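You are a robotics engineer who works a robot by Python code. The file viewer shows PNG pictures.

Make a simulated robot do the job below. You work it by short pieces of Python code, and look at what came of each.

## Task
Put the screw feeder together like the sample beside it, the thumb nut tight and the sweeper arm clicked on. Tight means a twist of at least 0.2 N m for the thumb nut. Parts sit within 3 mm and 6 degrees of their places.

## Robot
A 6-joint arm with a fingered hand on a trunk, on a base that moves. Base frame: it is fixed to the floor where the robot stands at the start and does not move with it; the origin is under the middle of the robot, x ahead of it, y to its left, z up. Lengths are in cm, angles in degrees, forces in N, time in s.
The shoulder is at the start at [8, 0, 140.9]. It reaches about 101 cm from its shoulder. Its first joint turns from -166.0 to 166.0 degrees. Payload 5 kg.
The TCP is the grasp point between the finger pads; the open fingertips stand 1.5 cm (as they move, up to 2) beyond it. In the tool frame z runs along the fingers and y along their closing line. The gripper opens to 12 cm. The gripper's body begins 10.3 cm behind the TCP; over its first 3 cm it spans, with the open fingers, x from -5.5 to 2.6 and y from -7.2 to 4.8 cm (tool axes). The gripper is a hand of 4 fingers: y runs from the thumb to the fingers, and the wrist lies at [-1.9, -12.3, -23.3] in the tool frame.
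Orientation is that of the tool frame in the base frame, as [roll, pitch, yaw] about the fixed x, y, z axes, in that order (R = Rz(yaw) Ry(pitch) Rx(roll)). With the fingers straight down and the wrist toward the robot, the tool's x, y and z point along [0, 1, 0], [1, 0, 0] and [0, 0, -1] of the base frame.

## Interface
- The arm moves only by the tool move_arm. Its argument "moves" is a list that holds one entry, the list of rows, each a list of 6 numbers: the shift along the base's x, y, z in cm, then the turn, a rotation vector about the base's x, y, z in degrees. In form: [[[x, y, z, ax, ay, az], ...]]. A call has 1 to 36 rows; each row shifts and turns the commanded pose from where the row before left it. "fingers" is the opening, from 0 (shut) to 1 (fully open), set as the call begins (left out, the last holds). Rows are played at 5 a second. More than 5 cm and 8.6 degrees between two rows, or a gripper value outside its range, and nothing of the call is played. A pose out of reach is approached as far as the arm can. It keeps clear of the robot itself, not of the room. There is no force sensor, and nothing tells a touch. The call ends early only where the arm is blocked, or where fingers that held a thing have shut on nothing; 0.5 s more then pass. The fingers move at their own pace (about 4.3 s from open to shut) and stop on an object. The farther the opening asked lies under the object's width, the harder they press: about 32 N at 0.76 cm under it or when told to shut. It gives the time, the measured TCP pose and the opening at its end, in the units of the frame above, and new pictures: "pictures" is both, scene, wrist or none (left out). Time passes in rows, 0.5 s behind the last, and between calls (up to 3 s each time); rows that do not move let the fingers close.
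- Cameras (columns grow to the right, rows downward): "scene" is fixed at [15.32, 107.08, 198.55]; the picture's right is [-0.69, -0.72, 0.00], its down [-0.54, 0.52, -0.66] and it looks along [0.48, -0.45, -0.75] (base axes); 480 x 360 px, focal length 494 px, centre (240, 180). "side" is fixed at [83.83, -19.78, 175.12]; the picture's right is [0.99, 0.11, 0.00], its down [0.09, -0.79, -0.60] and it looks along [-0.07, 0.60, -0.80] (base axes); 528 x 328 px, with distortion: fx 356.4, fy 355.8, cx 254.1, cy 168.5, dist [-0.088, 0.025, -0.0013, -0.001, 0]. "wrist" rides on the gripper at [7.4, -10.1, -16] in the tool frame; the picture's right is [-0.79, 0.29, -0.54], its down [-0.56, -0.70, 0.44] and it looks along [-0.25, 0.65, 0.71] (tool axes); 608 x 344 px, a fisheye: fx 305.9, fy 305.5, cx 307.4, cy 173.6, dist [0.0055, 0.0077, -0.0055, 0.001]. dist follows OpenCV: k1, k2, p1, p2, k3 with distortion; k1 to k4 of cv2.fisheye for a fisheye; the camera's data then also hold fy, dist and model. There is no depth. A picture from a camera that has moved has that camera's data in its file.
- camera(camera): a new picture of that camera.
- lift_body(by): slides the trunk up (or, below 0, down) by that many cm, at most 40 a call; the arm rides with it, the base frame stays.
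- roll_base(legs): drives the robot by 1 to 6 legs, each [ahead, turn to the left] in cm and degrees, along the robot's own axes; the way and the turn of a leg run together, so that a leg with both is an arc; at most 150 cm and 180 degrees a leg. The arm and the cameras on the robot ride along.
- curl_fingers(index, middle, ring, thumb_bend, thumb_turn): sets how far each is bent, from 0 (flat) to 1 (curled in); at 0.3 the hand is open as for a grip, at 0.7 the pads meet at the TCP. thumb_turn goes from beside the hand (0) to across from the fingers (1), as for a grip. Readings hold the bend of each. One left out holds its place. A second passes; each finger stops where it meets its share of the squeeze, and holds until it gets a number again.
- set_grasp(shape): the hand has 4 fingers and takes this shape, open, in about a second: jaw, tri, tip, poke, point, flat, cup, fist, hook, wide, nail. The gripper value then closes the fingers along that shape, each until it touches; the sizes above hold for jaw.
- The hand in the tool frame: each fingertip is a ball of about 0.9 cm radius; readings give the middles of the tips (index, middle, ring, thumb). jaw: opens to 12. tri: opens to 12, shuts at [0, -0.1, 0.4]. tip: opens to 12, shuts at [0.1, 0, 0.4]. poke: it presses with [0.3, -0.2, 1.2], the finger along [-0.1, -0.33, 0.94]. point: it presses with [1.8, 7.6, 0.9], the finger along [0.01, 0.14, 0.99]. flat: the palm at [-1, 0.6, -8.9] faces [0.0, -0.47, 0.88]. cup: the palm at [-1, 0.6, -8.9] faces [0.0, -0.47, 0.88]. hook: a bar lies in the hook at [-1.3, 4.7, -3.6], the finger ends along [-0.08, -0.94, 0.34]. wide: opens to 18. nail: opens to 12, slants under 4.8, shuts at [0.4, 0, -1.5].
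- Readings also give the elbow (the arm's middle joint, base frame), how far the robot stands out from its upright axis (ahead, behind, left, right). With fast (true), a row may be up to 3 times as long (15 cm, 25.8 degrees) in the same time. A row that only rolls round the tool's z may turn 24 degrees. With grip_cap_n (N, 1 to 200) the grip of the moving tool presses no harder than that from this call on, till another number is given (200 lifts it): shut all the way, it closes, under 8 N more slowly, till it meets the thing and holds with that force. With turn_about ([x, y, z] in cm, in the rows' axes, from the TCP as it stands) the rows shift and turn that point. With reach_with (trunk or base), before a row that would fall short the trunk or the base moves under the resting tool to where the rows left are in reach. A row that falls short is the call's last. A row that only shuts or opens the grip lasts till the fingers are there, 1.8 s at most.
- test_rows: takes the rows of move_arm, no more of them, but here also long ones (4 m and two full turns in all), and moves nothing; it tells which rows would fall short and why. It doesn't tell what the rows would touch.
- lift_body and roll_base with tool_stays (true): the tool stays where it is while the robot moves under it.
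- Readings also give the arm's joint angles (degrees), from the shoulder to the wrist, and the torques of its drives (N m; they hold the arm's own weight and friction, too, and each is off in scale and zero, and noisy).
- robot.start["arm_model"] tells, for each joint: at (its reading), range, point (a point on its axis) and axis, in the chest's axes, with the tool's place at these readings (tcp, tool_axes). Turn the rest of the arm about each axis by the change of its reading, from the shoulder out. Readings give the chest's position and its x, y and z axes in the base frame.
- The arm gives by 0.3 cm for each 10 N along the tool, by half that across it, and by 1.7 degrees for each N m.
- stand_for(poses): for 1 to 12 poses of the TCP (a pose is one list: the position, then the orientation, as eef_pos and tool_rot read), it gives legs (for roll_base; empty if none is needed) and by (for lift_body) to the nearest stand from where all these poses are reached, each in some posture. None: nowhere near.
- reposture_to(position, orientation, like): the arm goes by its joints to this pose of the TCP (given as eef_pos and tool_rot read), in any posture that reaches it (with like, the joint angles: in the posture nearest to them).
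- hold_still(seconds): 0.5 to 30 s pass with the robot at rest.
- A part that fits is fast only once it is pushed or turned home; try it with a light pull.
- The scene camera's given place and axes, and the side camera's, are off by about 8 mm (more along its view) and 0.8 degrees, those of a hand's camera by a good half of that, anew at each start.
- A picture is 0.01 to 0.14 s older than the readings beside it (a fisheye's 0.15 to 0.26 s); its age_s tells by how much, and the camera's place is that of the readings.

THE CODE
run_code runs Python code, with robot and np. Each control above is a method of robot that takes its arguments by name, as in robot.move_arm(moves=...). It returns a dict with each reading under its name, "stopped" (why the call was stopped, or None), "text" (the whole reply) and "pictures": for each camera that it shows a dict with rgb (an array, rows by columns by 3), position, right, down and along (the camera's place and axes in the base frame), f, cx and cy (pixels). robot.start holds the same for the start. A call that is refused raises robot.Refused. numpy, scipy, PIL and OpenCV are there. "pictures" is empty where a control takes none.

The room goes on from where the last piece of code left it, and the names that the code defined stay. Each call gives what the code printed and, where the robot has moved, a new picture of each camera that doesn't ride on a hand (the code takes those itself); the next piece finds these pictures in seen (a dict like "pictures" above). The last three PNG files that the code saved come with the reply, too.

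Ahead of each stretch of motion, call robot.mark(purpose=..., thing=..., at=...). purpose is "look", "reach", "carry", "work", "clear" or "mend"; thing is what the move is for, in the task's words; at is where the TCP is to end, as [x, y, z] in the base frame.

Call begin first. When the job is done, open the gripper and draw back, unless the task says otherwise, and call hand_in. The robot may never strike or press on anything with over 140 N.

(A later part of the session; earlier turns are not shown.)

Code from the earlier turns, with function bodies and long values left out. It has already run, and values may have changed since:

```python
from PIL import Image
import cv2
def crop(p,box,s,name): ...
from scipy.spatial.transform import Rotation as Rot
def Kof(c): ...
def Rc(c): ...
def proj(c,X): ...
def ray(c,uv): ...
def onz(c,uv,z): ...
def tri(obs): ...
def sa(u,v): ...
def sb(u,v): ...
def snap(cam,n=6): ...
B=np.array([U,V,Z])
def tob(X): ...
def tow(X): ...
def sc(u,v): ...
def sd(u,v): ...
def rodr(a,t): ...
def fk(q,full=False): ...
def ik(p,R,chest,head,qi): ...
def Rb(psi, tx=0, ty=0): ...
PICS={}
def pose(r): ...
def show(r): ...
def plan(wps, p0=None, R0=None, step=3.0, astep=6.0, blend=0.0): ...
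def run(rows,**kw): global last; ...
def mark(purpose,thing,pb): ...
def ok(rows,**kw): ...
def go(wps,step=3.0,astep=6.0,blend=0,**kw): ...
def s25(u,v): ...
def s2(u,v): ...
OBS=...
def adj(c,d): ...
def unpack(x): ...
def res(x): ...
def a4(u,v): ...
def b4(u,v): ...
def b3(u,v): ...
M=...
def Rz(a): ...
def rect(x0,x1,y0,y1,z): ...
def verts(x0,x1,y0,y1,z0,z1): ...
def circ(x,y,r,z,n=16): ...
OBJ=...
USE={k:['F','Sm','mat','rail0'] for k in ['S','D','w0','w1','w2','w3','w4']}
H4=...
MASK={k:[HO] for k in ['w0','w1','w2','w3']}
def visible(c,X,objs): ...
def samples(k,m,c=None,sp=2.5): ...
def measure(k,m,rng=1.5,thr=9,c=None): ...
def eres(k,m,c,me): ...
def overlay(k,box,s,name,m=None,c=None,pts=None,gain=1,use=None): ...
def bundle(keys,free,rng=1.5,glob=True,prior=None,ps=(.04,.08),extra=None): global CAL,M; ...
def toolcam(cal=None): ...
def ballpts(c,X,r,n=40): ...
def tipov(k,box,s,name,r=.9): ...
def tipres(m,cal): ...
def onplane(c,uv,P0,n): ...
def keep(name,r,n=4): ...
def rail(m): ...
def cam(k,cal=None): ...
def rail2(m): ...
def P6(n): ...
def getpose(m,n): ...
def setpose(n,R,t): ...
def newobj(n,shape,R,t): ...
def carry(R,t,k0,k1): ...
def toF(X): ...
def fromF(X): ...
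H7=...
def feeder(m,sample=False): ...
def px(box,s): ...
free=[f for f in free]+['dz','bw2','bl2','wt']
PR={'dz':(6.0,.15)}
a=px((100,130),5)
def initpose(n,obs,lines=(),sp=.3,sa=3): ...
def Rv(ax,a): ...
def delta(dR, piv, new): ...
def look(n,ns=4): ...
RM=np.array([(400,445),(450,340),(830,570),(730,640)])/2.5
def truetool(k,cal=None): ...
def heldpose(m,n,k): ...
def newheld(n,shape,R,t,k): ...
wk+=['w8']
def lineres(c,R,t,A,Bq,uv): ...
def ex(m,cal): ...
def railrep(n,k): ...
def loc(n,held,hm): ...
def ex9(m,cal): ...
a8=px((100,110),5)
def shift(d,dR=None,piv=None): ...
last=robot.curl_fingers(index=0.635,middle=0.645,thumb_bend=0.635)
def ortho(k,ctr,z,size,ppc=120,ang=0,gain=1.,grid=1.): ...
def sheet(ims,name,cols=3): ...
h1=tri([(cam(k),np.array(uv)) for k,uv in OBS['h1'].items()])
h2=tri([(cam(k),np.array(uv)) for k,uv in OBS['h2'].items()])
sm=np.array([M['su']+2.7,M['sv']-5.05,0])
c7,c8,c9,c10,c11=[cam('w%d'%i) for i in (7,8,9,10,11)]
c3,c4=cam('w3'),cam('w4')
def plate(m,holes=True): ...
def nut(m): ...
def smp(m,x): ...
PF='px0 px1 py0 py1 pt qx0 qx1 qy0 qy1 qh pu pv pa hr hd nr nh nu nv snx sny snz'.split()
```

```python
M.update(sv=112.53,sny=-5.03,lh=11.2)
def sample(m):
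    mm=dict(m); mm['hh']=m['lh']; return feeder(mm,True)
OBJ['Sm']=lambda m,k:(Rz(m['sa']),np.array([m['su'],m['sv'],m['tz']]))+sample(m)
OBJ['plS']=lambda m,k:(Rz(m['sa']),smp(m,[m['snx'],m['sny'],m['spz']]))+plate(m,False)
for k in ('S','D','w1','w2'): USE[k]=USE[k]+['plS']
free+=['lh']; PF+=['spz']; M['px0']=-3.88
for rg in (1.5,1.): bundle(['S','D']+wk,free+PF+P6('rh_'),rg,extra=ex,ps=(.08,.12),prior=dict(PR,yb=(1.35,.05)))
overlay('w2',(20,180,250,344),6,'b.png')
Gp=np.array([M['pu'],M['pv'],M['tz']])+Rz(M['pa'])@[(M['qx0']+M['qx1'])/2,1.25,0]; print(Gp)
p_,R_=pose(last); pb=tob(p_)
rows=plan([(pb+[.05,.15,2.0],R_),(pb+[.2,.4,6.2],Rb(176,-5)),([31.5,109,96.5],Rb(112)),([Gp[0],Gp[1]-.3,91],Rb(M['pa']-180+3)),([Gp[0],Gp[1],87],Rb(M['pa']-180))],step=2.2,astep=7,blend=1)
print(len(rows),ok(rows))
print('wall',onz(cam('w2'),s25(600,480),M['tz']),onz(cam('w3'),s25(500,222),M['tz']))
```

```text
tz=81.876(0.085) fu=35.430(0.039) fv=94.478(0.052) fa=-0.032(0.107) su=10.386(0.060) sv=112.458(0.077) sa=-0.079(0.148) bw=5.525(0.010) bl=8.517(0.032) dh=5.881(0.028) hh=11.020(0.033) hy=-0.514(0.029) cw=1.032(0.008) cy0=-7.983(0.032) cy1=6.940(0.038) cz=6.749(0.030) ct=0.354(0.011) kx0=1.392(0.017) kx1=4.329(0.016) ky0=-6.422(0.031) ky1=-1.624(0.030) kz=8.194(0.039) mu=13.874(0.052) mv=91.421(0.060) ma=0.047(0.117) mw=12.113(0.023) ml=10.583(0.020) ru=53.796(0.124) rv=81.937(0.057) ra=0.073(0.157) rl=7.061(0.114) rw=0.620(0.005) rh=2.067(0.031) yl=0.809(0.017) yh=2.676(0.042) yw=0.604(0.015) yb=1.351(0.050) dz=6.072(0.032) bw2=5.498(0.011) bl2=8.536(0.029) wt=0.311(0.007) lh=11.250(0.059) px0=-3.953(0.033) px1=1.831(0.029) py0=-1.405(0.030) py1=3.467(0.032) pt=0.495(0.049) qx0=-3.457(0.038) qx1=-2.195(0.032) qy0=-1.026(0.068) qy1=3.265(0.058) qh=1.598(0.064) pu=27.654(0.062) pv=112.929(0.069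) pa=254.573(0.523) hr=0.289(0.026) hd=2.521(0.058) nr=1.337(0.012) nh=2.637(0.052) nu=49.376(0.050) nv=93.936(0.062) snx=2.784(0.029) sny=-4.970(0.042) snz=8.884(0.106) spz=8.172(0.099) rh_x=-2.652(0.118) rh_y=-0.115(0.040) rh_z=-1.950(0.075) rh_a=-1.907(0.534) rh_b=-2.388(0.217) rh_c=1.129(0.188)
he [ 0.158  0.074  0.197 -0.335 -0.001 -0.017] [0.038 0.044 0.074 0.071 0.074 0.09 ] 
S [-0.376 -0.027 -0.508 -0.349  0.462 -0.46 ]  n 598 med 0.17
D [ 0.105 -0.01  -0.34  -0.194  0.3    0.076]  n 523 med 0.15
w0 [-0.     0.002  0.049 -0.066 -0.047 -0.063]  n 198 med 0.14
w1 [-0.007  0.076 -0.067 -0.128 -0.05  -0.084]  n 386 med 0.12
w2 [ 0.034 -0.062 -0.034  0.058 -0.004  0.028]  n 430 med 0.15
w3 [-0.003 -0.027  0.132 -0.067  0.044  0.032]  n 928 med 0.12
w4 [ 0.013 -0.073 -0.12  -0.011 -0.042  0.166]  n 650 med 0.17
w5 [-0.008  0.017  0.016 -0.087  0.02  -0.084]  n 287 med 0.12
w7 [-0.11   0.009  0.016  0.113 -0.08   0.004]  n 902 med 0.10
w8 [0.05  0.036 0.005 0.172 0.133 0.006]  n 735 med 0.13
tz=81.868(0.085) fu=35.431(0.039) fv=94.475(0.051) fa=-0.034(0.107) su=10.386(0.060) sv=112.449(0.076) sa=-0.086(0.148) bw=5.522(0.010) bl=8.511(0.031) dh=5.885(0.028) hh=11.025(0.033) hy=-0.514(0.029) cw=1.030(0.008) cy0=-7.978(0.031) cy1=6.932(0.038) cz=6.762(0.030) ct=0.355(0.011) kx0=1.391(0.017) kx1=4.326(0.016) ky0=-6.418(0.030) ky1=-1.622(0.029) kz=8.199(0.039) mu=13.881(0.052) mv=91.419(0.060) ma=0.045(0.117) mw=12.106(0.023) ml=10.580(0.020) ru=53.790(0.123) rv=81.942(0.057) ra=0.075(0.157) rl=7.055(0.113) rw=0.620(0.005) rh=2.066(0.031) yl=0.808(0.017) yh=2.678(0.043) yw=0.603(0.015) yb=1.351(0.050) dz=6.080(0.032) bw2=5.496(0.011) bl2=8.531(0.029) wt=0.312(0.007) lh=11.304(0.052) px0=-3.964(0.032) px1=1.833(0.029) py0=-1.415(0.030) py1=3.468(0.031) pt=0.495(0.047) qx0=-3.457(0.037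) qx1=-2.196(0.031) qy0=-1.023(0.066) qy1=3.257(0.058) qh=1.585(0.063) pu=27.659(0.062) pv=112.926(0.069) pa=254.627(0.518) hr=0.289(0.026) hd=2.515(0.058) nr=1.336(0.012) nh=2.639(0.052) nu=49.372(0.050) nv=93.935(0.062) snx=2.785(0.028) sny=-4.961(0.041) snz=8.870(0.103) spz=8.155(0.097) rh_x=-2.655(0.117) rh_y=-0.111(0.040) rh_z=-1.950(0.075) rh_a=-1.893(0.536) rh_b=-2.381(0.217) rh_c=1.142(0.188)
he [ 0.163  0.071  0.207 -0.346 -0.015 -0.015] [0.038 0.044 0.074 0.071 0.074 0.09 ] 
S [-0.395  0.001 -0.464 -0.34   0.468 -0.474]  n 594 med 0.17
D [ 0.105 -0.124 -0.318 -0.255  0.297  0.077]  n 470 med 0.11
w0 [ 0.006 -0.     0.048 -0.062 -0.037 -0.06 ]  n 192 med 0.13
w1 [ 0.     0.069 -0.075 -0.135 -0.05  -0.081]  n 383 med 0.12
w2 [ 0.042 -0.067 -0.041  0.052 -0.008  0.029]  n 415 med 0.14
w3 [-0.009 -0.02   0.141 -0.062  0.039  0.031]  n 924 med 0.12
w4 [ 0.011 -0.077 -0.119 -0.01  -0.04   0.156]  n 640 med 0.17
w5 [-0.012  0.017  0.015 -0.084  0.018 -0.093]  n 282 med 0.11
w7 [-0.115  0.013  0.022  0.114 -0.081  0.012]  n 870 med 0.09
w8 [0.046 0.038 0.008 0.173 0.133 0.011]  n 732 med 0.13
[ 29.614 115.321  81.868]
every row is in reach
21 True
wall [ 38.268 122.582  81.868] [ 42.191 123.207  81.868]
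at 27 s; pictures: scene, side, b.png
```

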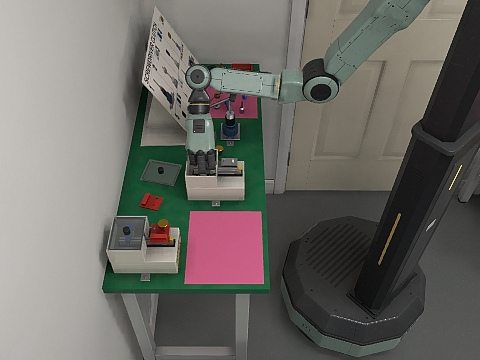

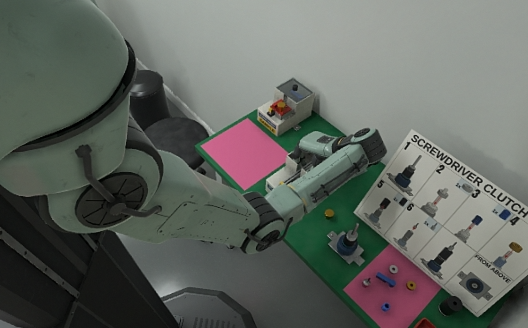

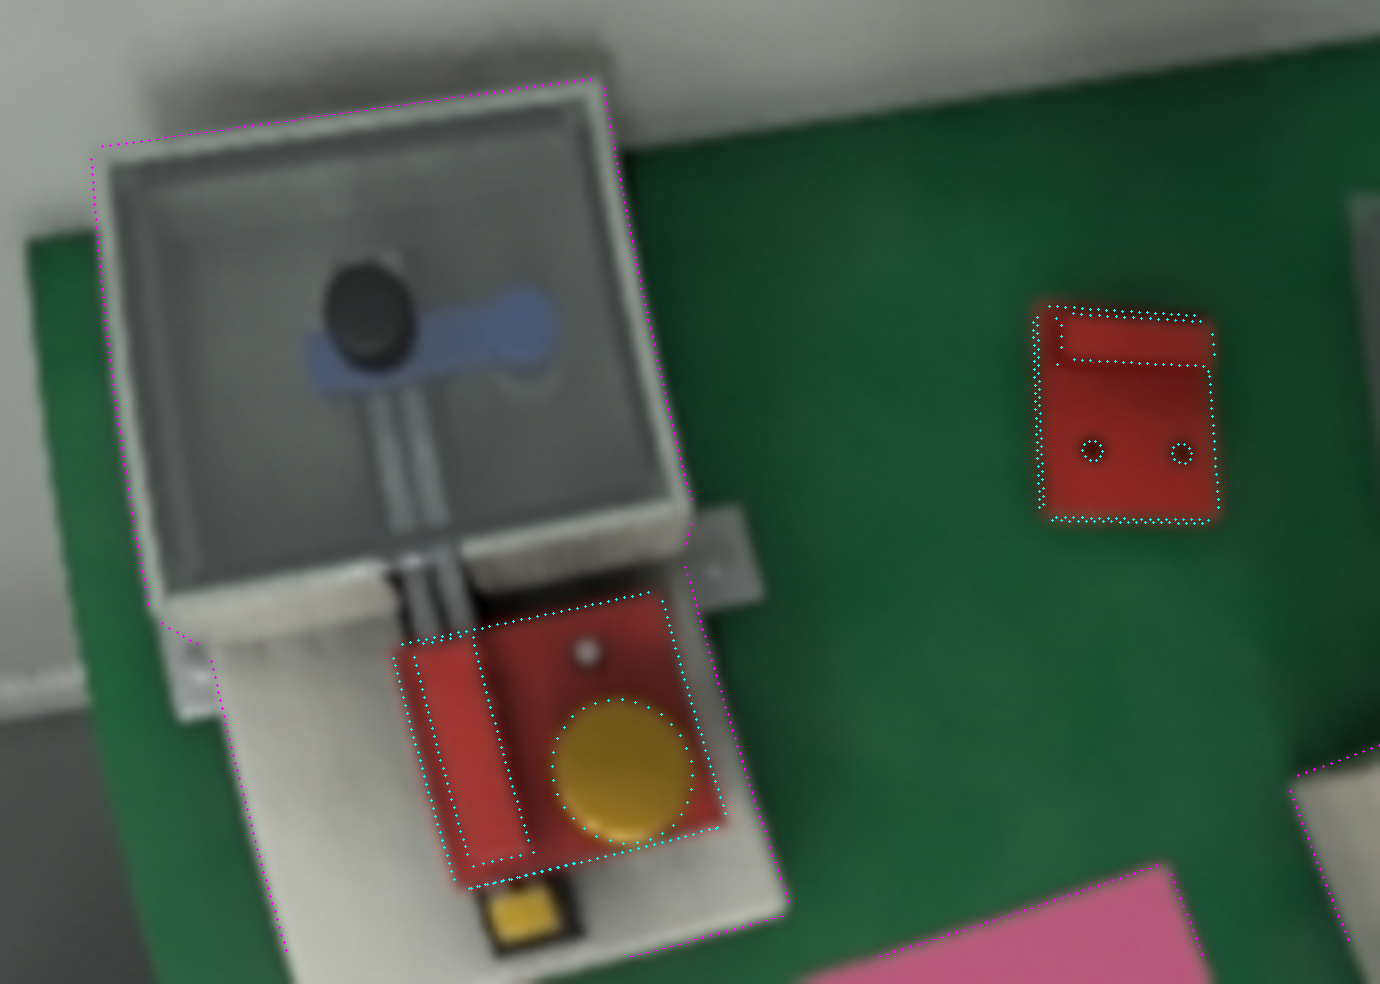

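```python
mark('reach','red cover plate of the screw feeder',[Gp[0],Gp[1],83.8])
r=run(rows)
look(12); MASK['w12']=[H7,H4]; USE['w12']=['F','Sm','mat','pl0','plS','nutS']
overlay('w12',(0,0,608,344),2.5,'a.png'); overlay('w12',(220,190,340,310),8,'b.png',gain=1.3)
overlay('S12',(175,130,255,205),12,'c.png',use=['railF'])
```

```text
t 31.7 tcp_b [ 29.441 115.369  87.06 ] psi 74.30 z [-0.001 -0.005 -1.   ] w 2.63 stop None
   q [-65.3, 38.2, 0.0, 44.9, -24.4, -54.0, 43.4] tq [-2.07, 34.76, -1.17, 10.01, -0.55, 1.01, -0.01] chest [57.42, -0.09, 147.96]
   tips [[0.79, 1.99, 0.44], [-1.35, 1.87, 0.36], [-3.28, -0.5, -7.85], [-0.14, -2.02, 0.3]] [0.62, 0.64, 1.0, 0.63, 1.0]
he [  7.431  -9.834 -15.989] [  34.824  -48.194 -140.538]
at 32 s; pictures: scene, side, a.png, b.png, c.png
```

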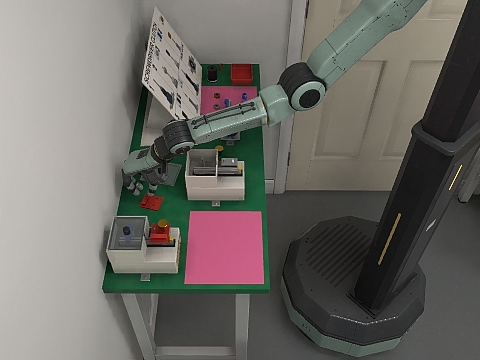

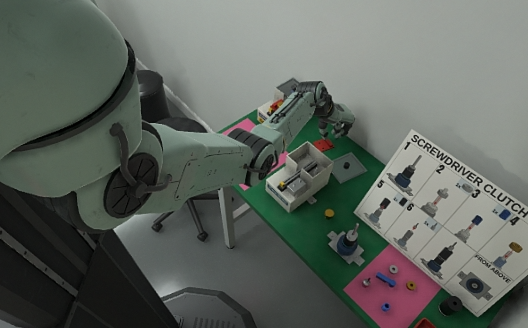

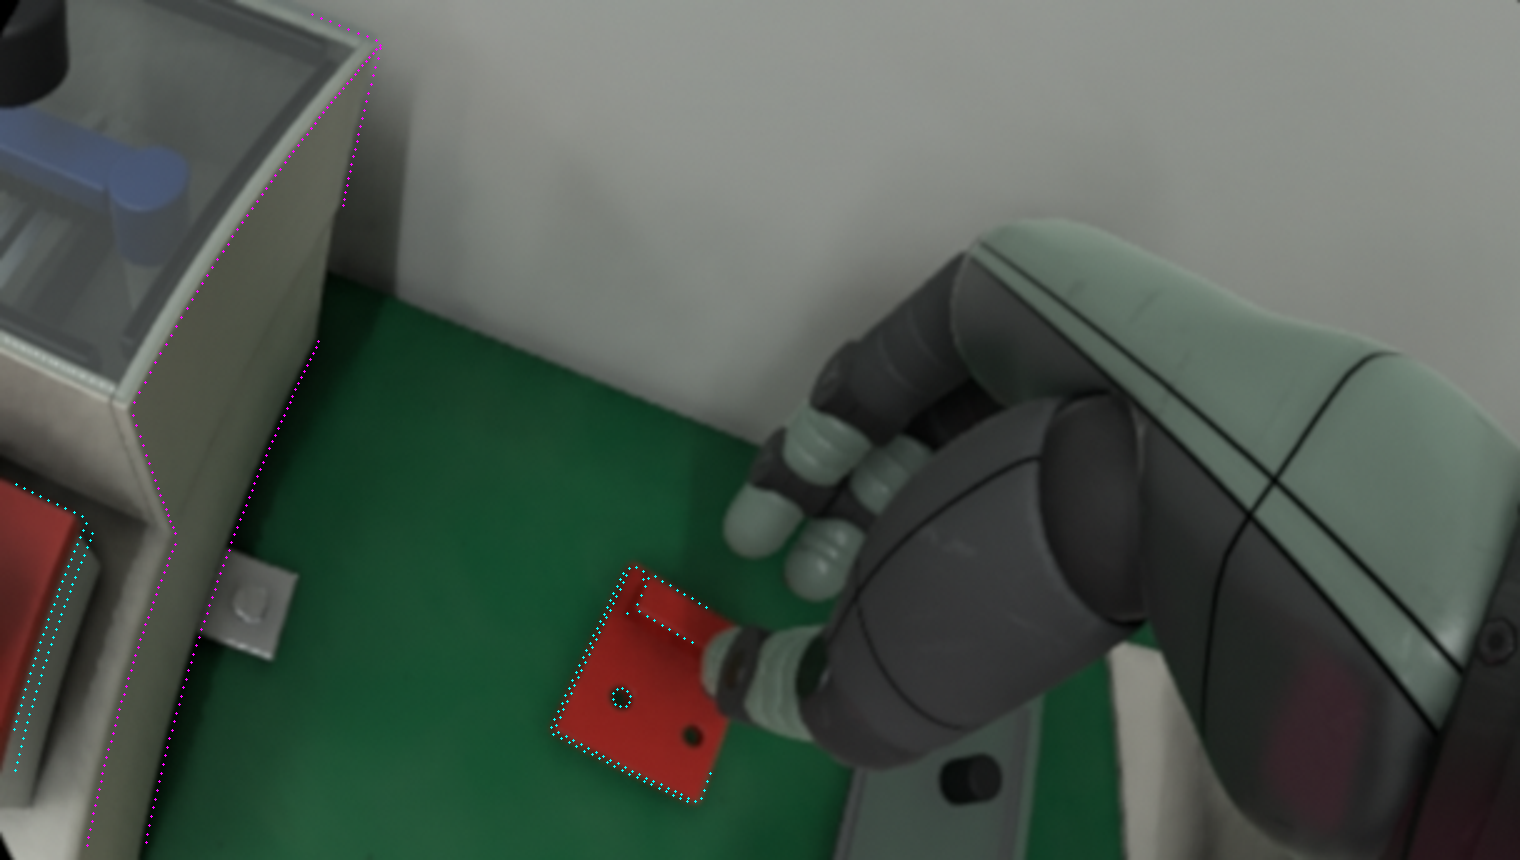

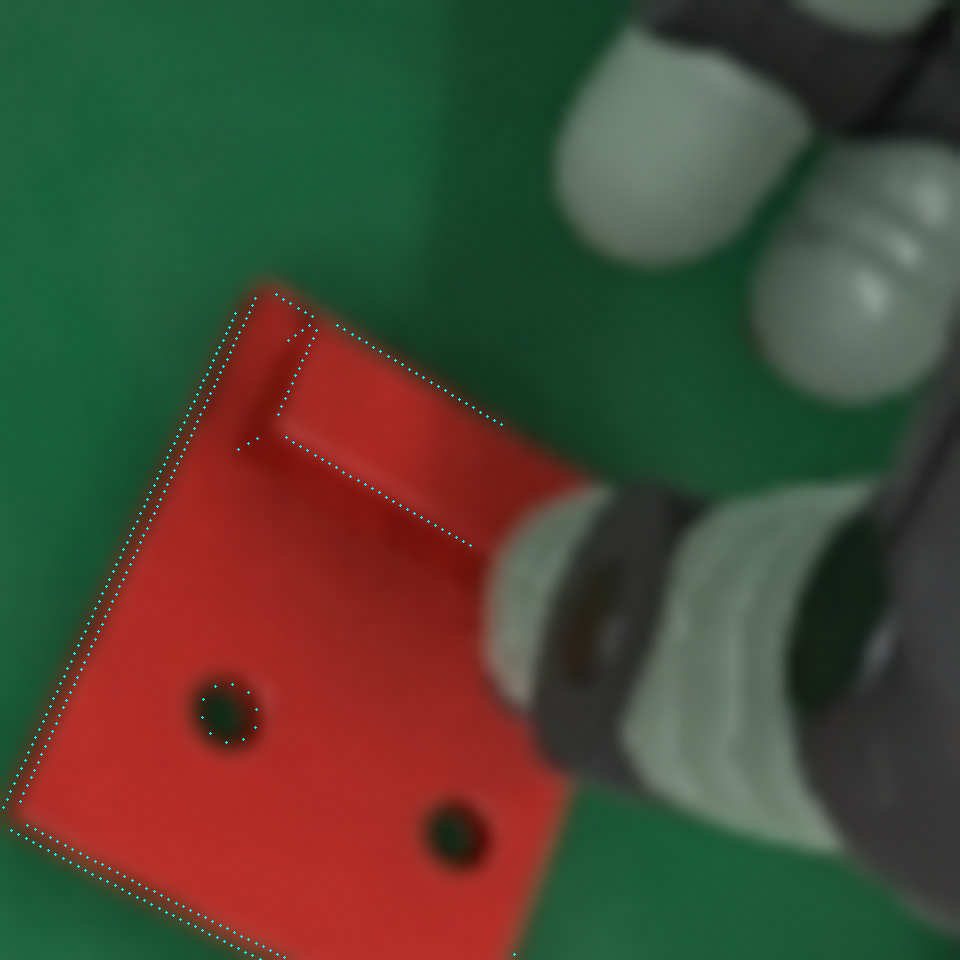

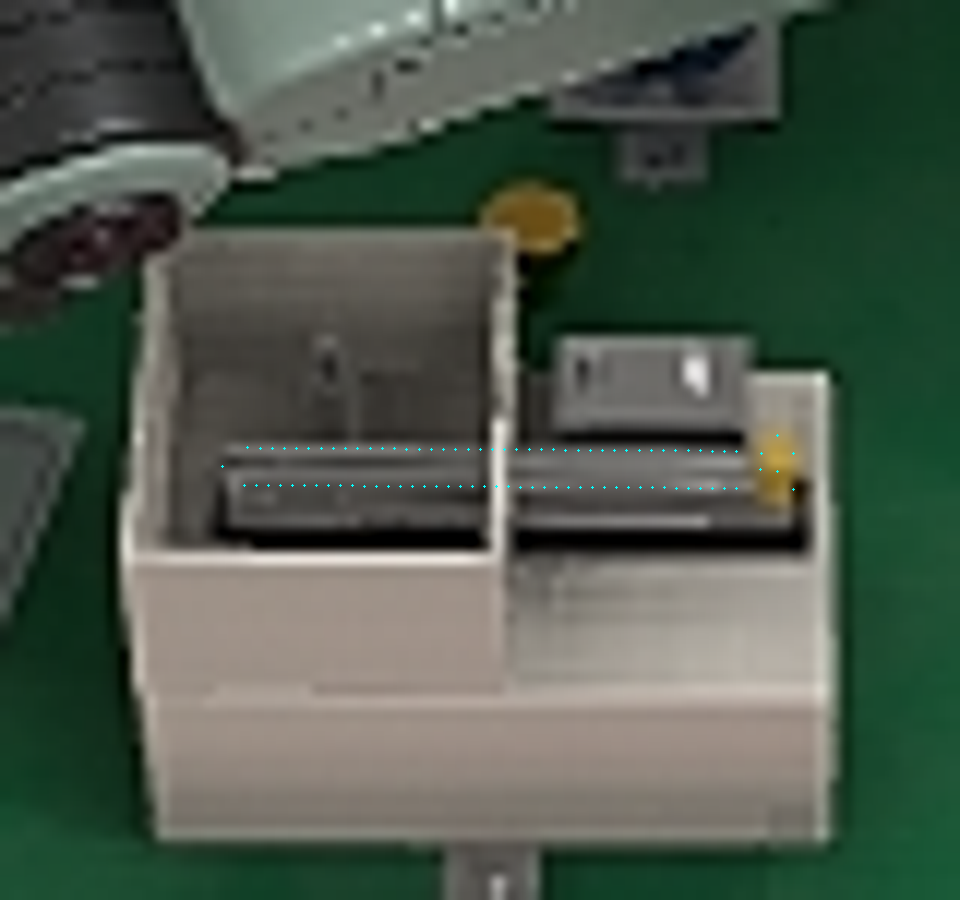

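```python
H12=np.array([(1520,860),(1280,860),(1140,640),(1000,740),(880,780),(735,730),(692,680),(705,625),(790,610),(712,530),(750,430),(830,330),(1000,210),(1100,220),(1250,300),(1400,335),(1520,430)])/2.5
MASK['w12']=[H12]; USE['w12']=['Sm','pl0']; wk+=['w12']
bundle(['w12'],[],2.5,glob=False,ps=(.08,.15)); M['hr']=.32
for rg in (1.5,): bundle(['S','D']+wk,free+PF+P6('rh_'),rg,extra=ex,ps=(.08,.12),prior=dict(PR,yb=(1.35,.05)))
Gp=np.array([M['pu'],M['pv'],M['tz']])+Rz(M['pa'])@[(M['qx0']+M['qx1'])/2,1.2,0]
Rt,tt=truetool('w12'); off=tt-tob(pose(last)[0]); print(Gp,off)
tg=Gp+[0,0,M['pt']+1.36]-off*.7+Rz(M['pa']-180)@[.08,0,0]; print(tg)
r=go([(tg+[0,0,1.8],Rb(M['pa']-180)),(tg,Rb(M['pa']-180))],step=.7,fingers=0.2)
look(13); MASK['w13']=[H12]; USE['w13']=['Sm','pl0']
overlay('w13',(220,170,360,310),8,'b.png',gain=1.3)
crop(PICS['S13'],(115,160,185,220),14,'a.png'); crop(PICS['D13'],(300,105,360,160),14,'c.png')
```

```text
w12 [-0.11  -0.043  0.074 -0.099  0.364 -0.205]  n 343 med 0.35
tz=81.923(0.081) fu=35.425(0.038) fv=94.478(0.049) fa=0.005(0.099) su=10.378(0.054) sv=112.458(0.069) sa=0.016(0.121) bw=5.531(0.010) bl=8.522(0.032) dh=5.864(0.027) hh=10.991(0.032) hy=-0.517(0.029) cw=1.032(0.008) cy0=-7.985(0.031) cy1=6.941(0.038) cz=6.726(0.030) ct=0.355(0.011) kx0=1.393(0.017) kx1=4.331(0.015) ky0=-6.425(0.030) ky1=-1.627(0.030) kz=8.169(0.038) mu=13.870(0.049) mv=91.411(0.056) ma=0.085(0.110) mw=12.120(0.022) ml=10.580(0.018) ru=53.790(0.123) rv=81.939(0.055) ra=0.081(0.152) rl=7.061(0.114) rw=0.620(0.005) rh=2.066(0.031) yl=0.808(0.017) yh=2.673(0.043) yw=0.603(0.015) yb=1.351(0.050) dz=6.051(0.032) bw2=5.495(0.010) bl2=8.538(0.028) wt=0.313(0.007) lh=11.057(0.045) px0=-3.939(0.031) px1=1.845(0.023) py0=-1.422(0.025) py1=3.461(0.027) pt=0.502(0.045) qx0=-3.435(0.033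) qx1=-2.183(0.029) qy0=-1.015(0.058) qy1=3.232(0.056) qh=1.623(0.060) pu=27.658(0.053) pv=112.914(0.058) pa=254.565(0.346) hr=0.310(0.017) hd=2.514(0.041) nr=1.333(0.012) nh=2.630(0.052) nu=49.363(0.048) nv=93.936(0.061) snx=2.773(0.025) sny=-4.993(0.039) snz=8.876(0.105) spz=8.104(0.098) rh_x=-2.645(0.118) rh_y=-0.110(0.039) rh_z=-1.958(0.074) rh_a=-1.878(0.536) rh_b=-2.393(0.216) rh_c=1.159(0.183)
he [ 0.15   0.095  0.205 -0.285  0.019 -0.032] [0.036 0.042 0.071 0.069 0.065 0.084] 
S [-0.395  0.019 -0.478 -0.324  0.47  -0.484]  n 596 med 0.16
D [ 0.144  0.04  -0.331 -0.158  0.279  0.058]  n 523 med 0.16
w0 [ 0.001  0.008  0.047 -0.08  -0.046 -0.063]  n 199 med 0.13
w1 [-0.036  0.099 -0.071 -0.133 -0.054 -0.123]  n 385 med 0.12
w2 [ 0.001 -0.039 -0.033  0.053 -0.006 -0.007]  n 423 med 0.13
w3 [ 0.015 -0.038  0.092 -0.062  0.023  0.041]  n 928 med 0.13
w4 [ 0.021 -0.079 -0.125 -0.004 -0.061  0.193]  n 650 med 0.17
w5 [-0.002 -0.009  0.009 -0.067  0.019 -0.062]  n 285 med 0.10
w7 [-0.1   -0.009 -0.013  0.112 -0.078  0.003]  n 905 med 0.10
w8 [ 0.064  0.015 -0.019  0.174  0.128  0.011]  n 735 med 0.12
w12 [ 0.013  0.035  0.11  -0.007  0.057  0.009]  n 343 med 0.08
[ 29.563 115.302  81.923] [ 0.107  0.07  -0.081]
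[ 29.509 115.33   83.842]
every row is in reach
t 33.3 tcp_b [ 29.604 115.386  84.07 ] psi 74.40 z [-0.004  0.005 -1.   ] w 2.53 stop None
   q [-65.3, 40.4, 0.0, 35.3, -27.4, -46.9, 47.8] tq [-2.02, 31.53, -0.99, 8.08, -0.3, 0.64, 0.01] chest [57.26, -0.25, 147.78]
   tips [[1.06, 1.95, 0.41], [-1.06, 2.15, 0.37], [-3.23, -0.83, -6.48], [-0.04, -2.27, 0.32]] [0.63, 0.62, 0.95, 0.62, 1.0]
he [  7.493 -10.008 -15.926] [  35.026  -48.102 -140.53 ]
at 33 s; pictures: scene, side, b.png, a.png, c.png
```

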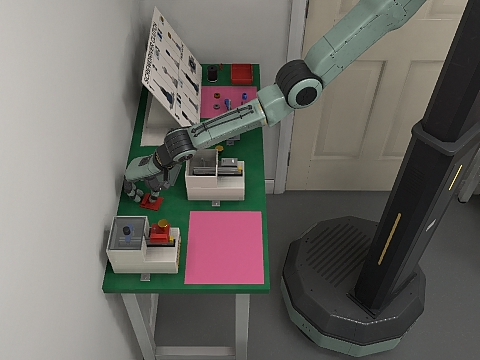

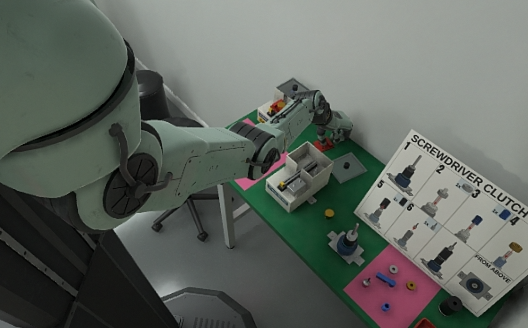

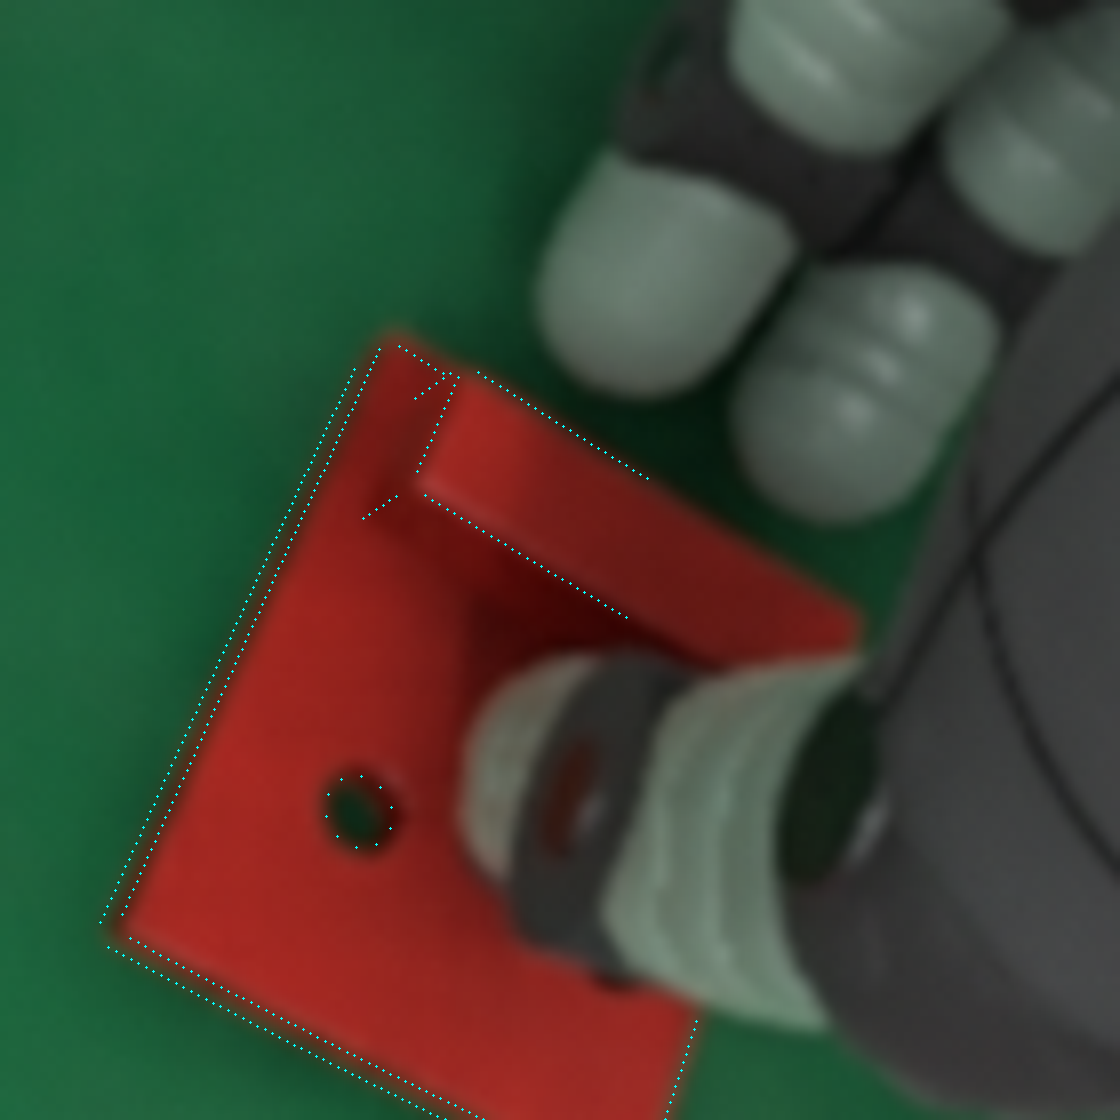

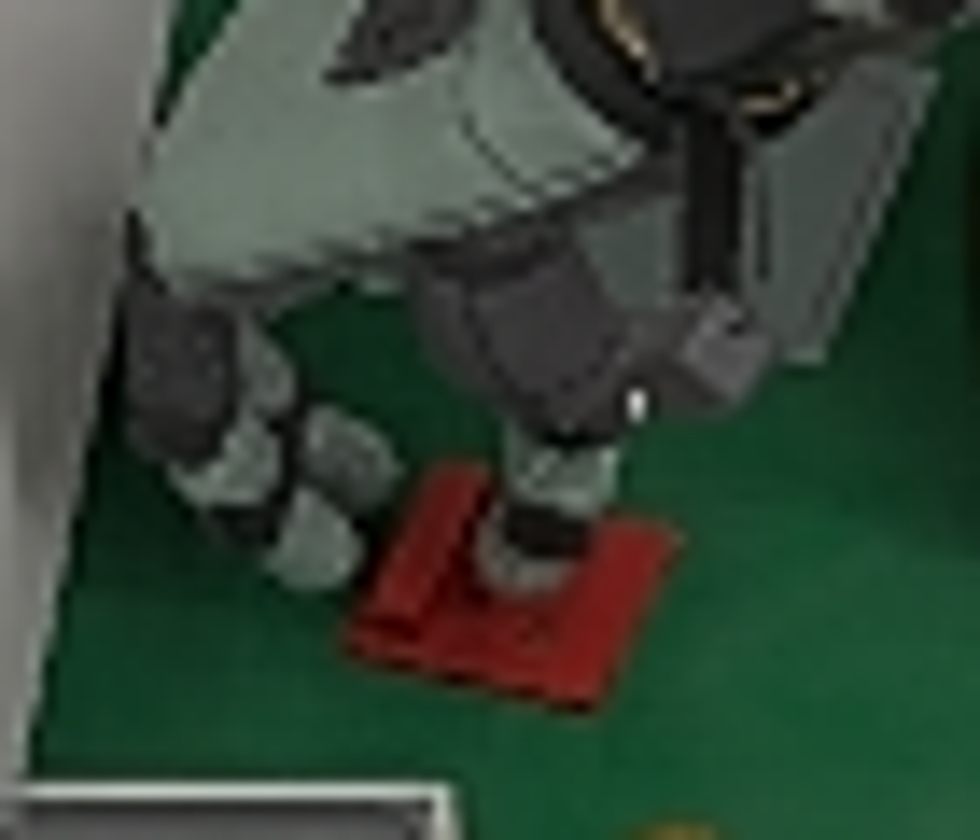

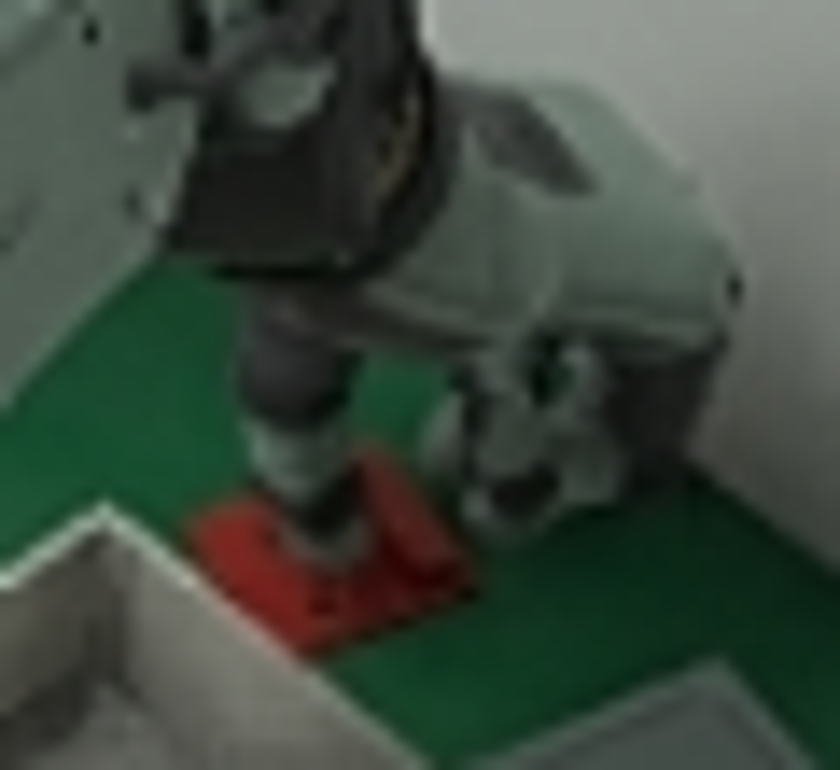

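```python
for rg in (2.5,1.25): bundle(['w13'],[],rg,glob=False,ps=(.12,.15))
def tipsin(k,R,t):
    Rt,tt=truetool(k); print('true tcp',tt,'read',tob(PICS[k]['tp'])); return ((np.array(PICS[k]['r']['fingertips'])@Rt.T+tt)-t)@R
print(tipsin('w13',Rz(M['pa']),np.array([M['pu'],M['pv'],M['tz']])))
Rt,tt=truetool('w13')
for k,bx,nm in (('S13',(125,175,175,215),'a.png'),('D13',(305,120,350,158),'b.png')):
    c=cam(k); overlay(k,bx,20,nm,use=['pl0'],pts=np.concatenate([ballpts(c,tt+Rt@np.array(last['fingertips'][i]),.9,24) for i in (0,1,3)]),gain=1.5)
tipov('w13',(260,170,360,310),8,'c.png')
```

```text
w13 [-0.094 -0.     0.093 -0.041  0.227 -0.106]  n 386 med 0.15

w13 [-0.089  0.003  0.088 -0.018  0.238 -0.093]  n 339 med 0.11
true tcp [ 29.649 115.42   83.988] read [ 29.604 115.386  84.07 ]
[[-4.902  0.199  1.667]
 [-5.094  2.32   1.707]
 [-2.067  4.482  8.539]
 [-0.677  1.283  1.733]]
at 33 s; pictures: a.png, b.png, c.png
```

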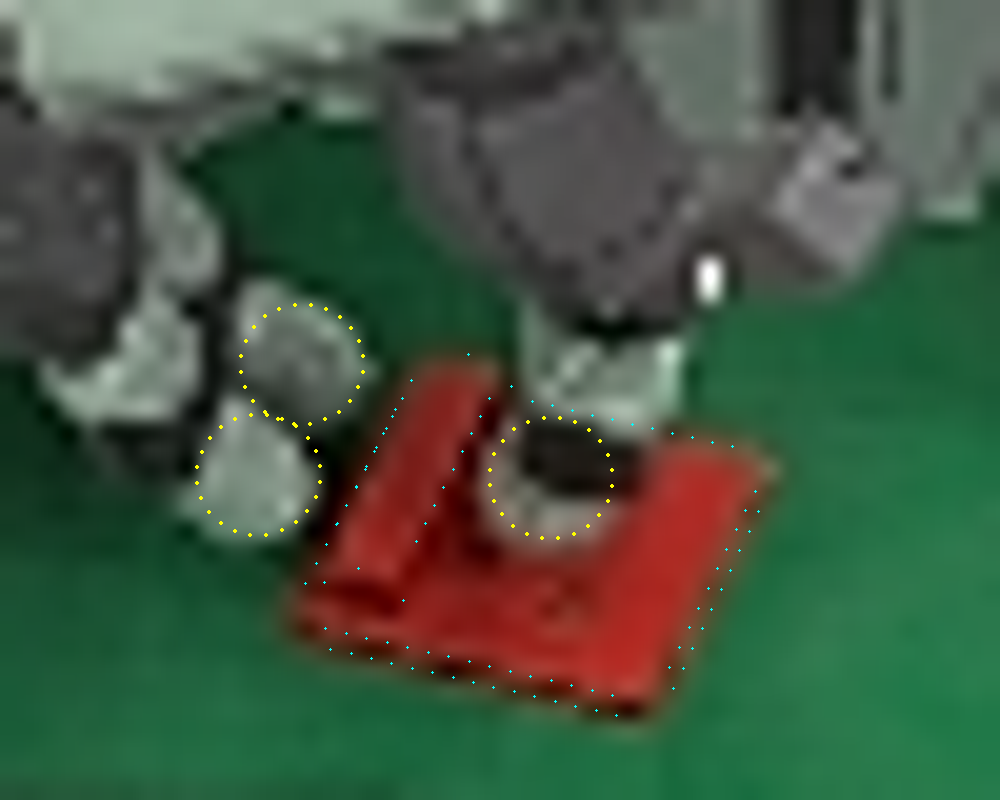

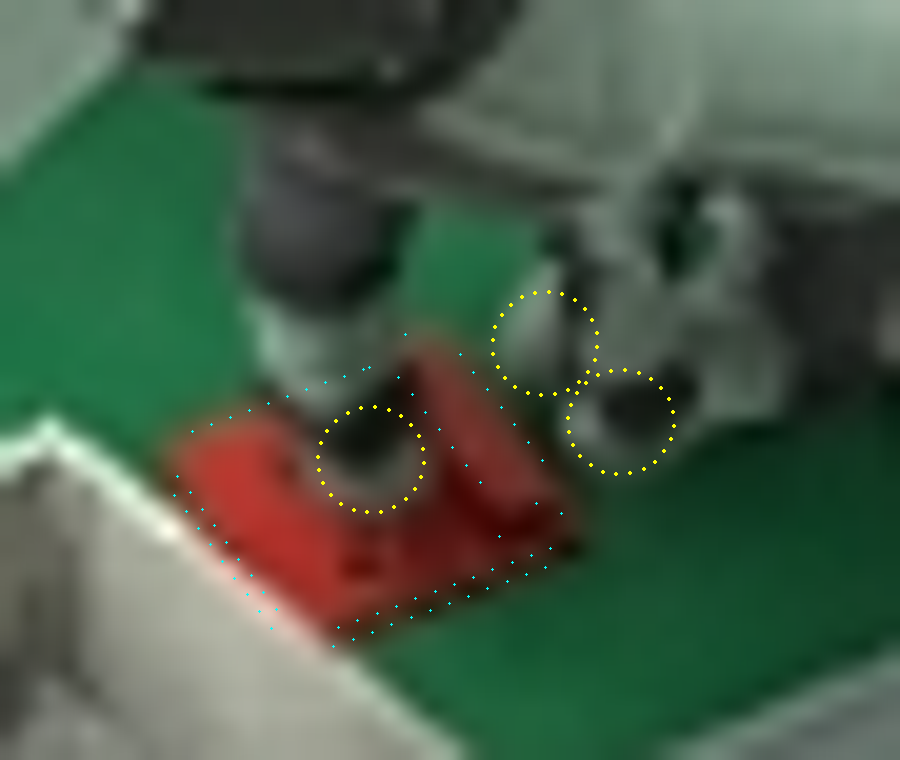

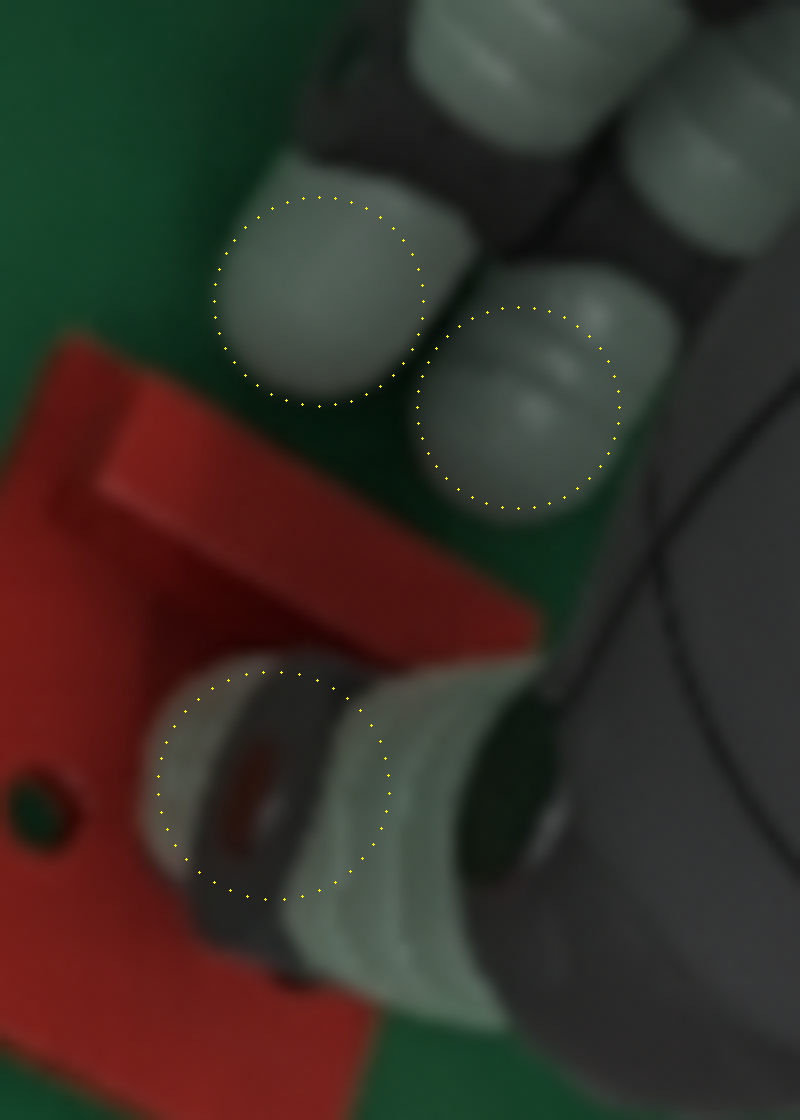

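```python
p_,R_=pose(last); pb=tob(p_); Rtb=B@R_
dR=Rot.from_rotvec(np.radians(4)*Rtb[:,0]).as_matrix()
rows=plan([shift([0,0,.13],dR,pb+Rtb@[0,-1.4,.4])],astep=4)+[[0]*6]*5
print(np.array(rows)); assert ok(rows)
r=run(rows,fingers=0,grip_cap_n=12)
look(14); MASK['w14']=[H12]; USE['w14']=['Sm','pl0']
overlay('w14',(220,170,360,320),7,'b.png',gain=1.3)
overlay('S14',(125,175,175,215),20,'a.png',use=['pl0'],gain=1.5); overlay('D14',(305,120,350,158),20,'c.png',use=['pl0'],gain=1.5)
```

```text
[[ 0.005  0.003  0.008 -0.514  0.858  0.005]
 [ 0.011  0.007  0.016 -1.027  1.716  0.01 ]
 [ 0.005  0.003  0.008 -0.514  0.858  0.005]
 [ 0.     0.     0.     0.     0.     0.   ]
 [ 0.     0.     0.     0.     0.     0.   ]
 [ 0.     0.     0.     0.     0.     0.   ]
 [ 0.     0.     0.     0.     0.     0.   ]
 [ 0.     0.     0.     0.     0.     0.   ]]
every row is in reach
t 35.4 tcp_b [ 29.688 115.355  84.07 ] psi 74.31 z [-0.02  -0.06  -0.998] w 0.66 stop None
   q [-64.4, 44.0, 0.0, 29.6, -24.1, -47.3, 45.5] tq [-2.46, 35.23, -1.35, 8.18, -0.26, 0.82, 0.06] chest [57.26, -0.24, 147.77]
   tips [[1.29, 1.18, 0.49], [-1.06, 1.49, 0.56], [-3.3, -0.7, -7.43], [0.04, -1.41, 0.4]] [0.68, 0.66, 1.0, 0.68, 1.0]
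he [  7.381  -9.923 -15.883] [  34.985  -48.029 -140.498]
at 35 s; pictures: scene, side, b.png, a.png, c.png
```

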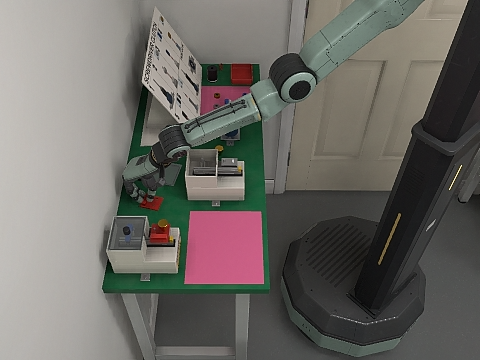

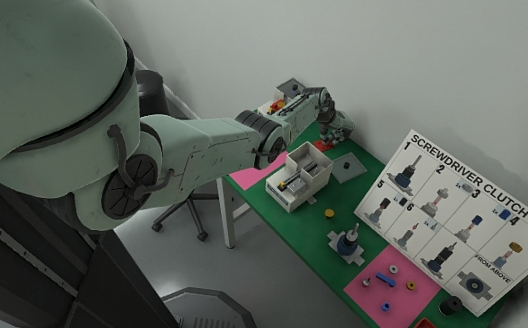

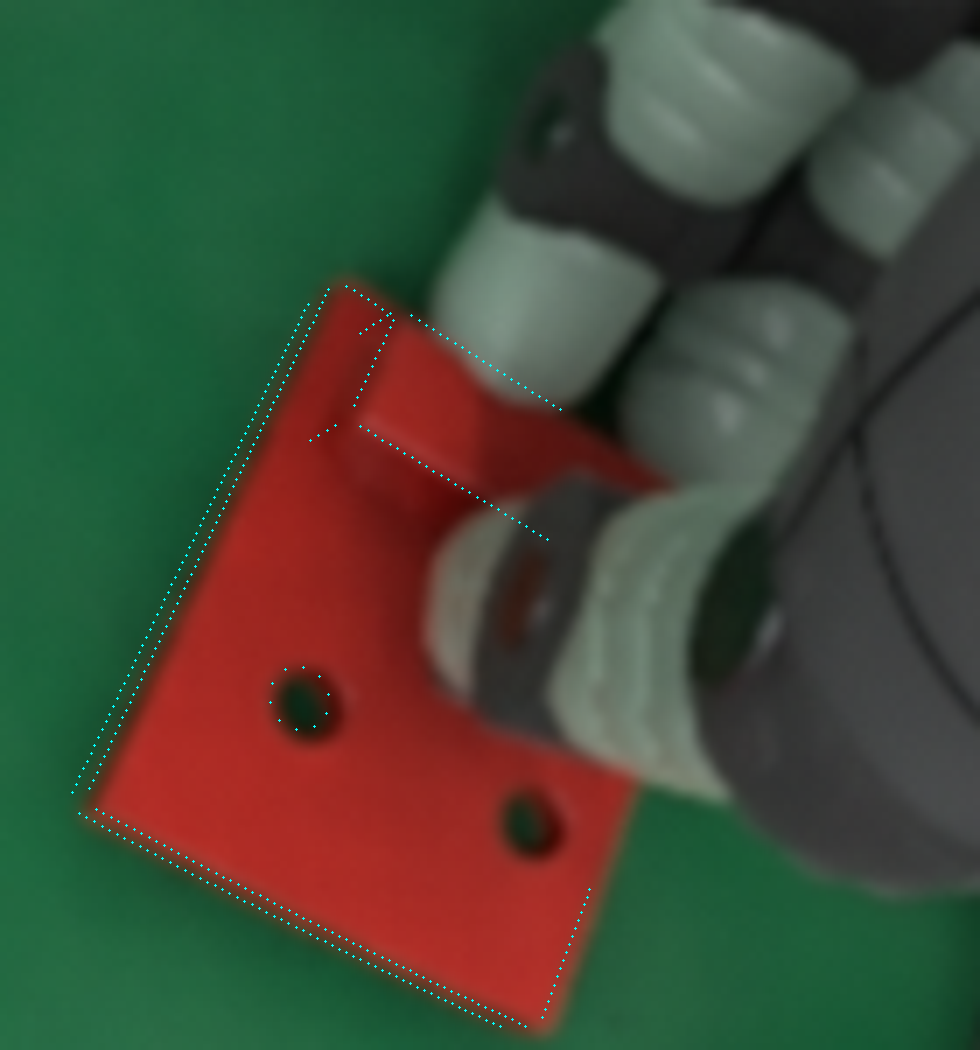

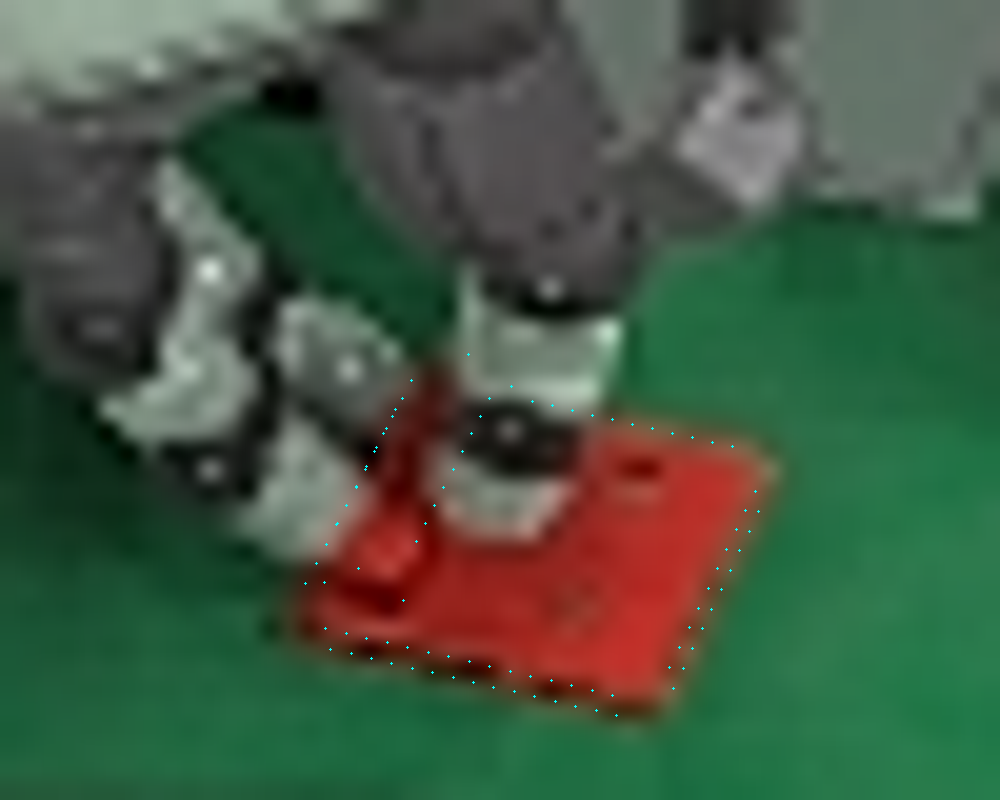

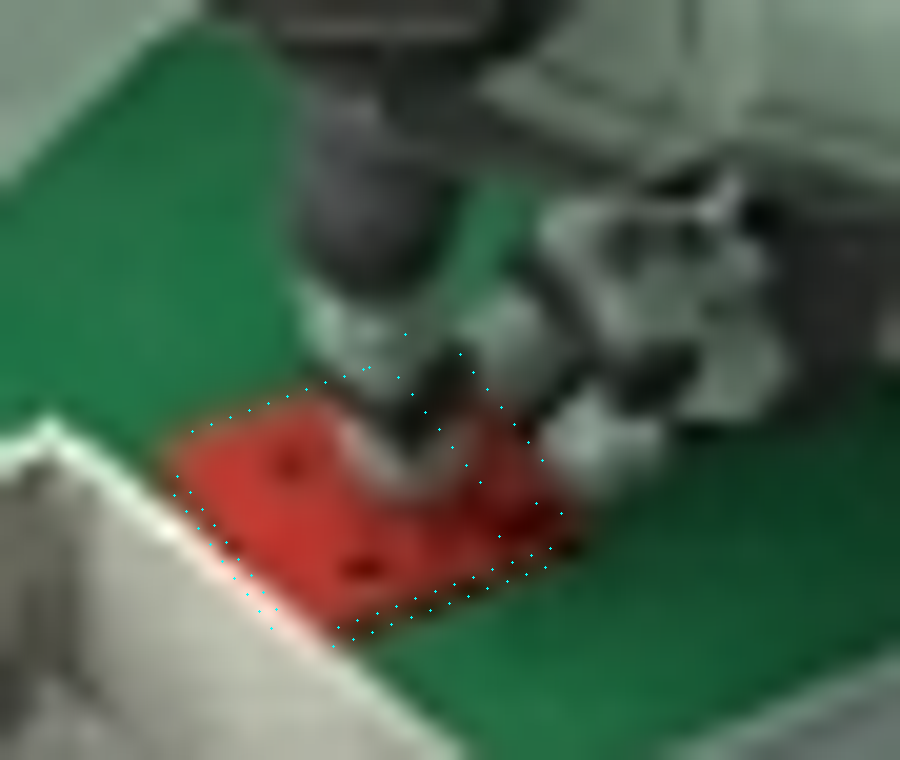

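```python
for rg in (2.5,1.25): bundle(['w14'],[],rg,glob=False,ps=(.12,.15))
print(tipsin('w14',Rz(M['pa']),np.array([M['pu'],M['pv'],M['tz']])))
newheld('p14',plate,Rz(M['pa']),np.array([M['pu'],M['pv'],M['tz']]),'w14'); print([round(M[a_],2) for a_ in P6('p14')])
mark('carry','red cover plate of the screw feeder',fromF([0,-3.8,10.3]))
r=go([shift([0,0,2.0])],step=.8)
look(15); MASK['w15']=[H12]; USE['w15']=['Sm','p14']
overlay('w15',(220,170,360,320),7,'b.png',gain=1.3)
overlay('S15',(125,170,175,215),20,'a.png',use=['p14'],gain=1.5); overlay('D15',(305,115,350,158),20,'c.png',use=['p14'],gain=1.5)
```

```text
w14 [-0.128  0.003  0.135  0.041  0.207 -0.074]  n 365 med 0.13

w14 [-0.116  0.007  0.127  0.061  0.204 -0.057]  n 325 med 0.10
true tcp [ 29.738 115.433  83.926] read [ 29.688 115.355  84.07 ]
[[-4.136  0.049  1.443]
 [-4.431  2.4    1.354]
 [-2.714  4.633  9.461]
 [-1.551  1.287  1.688]]
[-1.32, -2.86, -2.18, 3.44, -0.0, -89.74]
every row is in reach
t 36.7 tcp_b [ 29.555 115.422  85.84 ] psi 74.41 z [-0.02  -0.06  -0.998] w 0.63 stop None
   q [-64.4, 41.6, 0.0, 37.7, -22.1, -52.5, 42.5] tq [-2.7, 37.31, -0.94, 9.63, -0.33, 0.94, 0.06] chest [57.38, -0.16, 147.87]
   tips [[1.29, 1.18, 0.49], [-1.01, 1.47, 0.62], [-3.31, -0.45, -7.87], [0.04, -1.41, 0.4]] [0.68, 0.65, 1.0, 0.68, 1.0]
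he [  7.273 -10.001 -15.958] [  34.91   -48.011 -140.48 ]
at 37 s; pictures: scene, side, b.png, a.png, c.png
```

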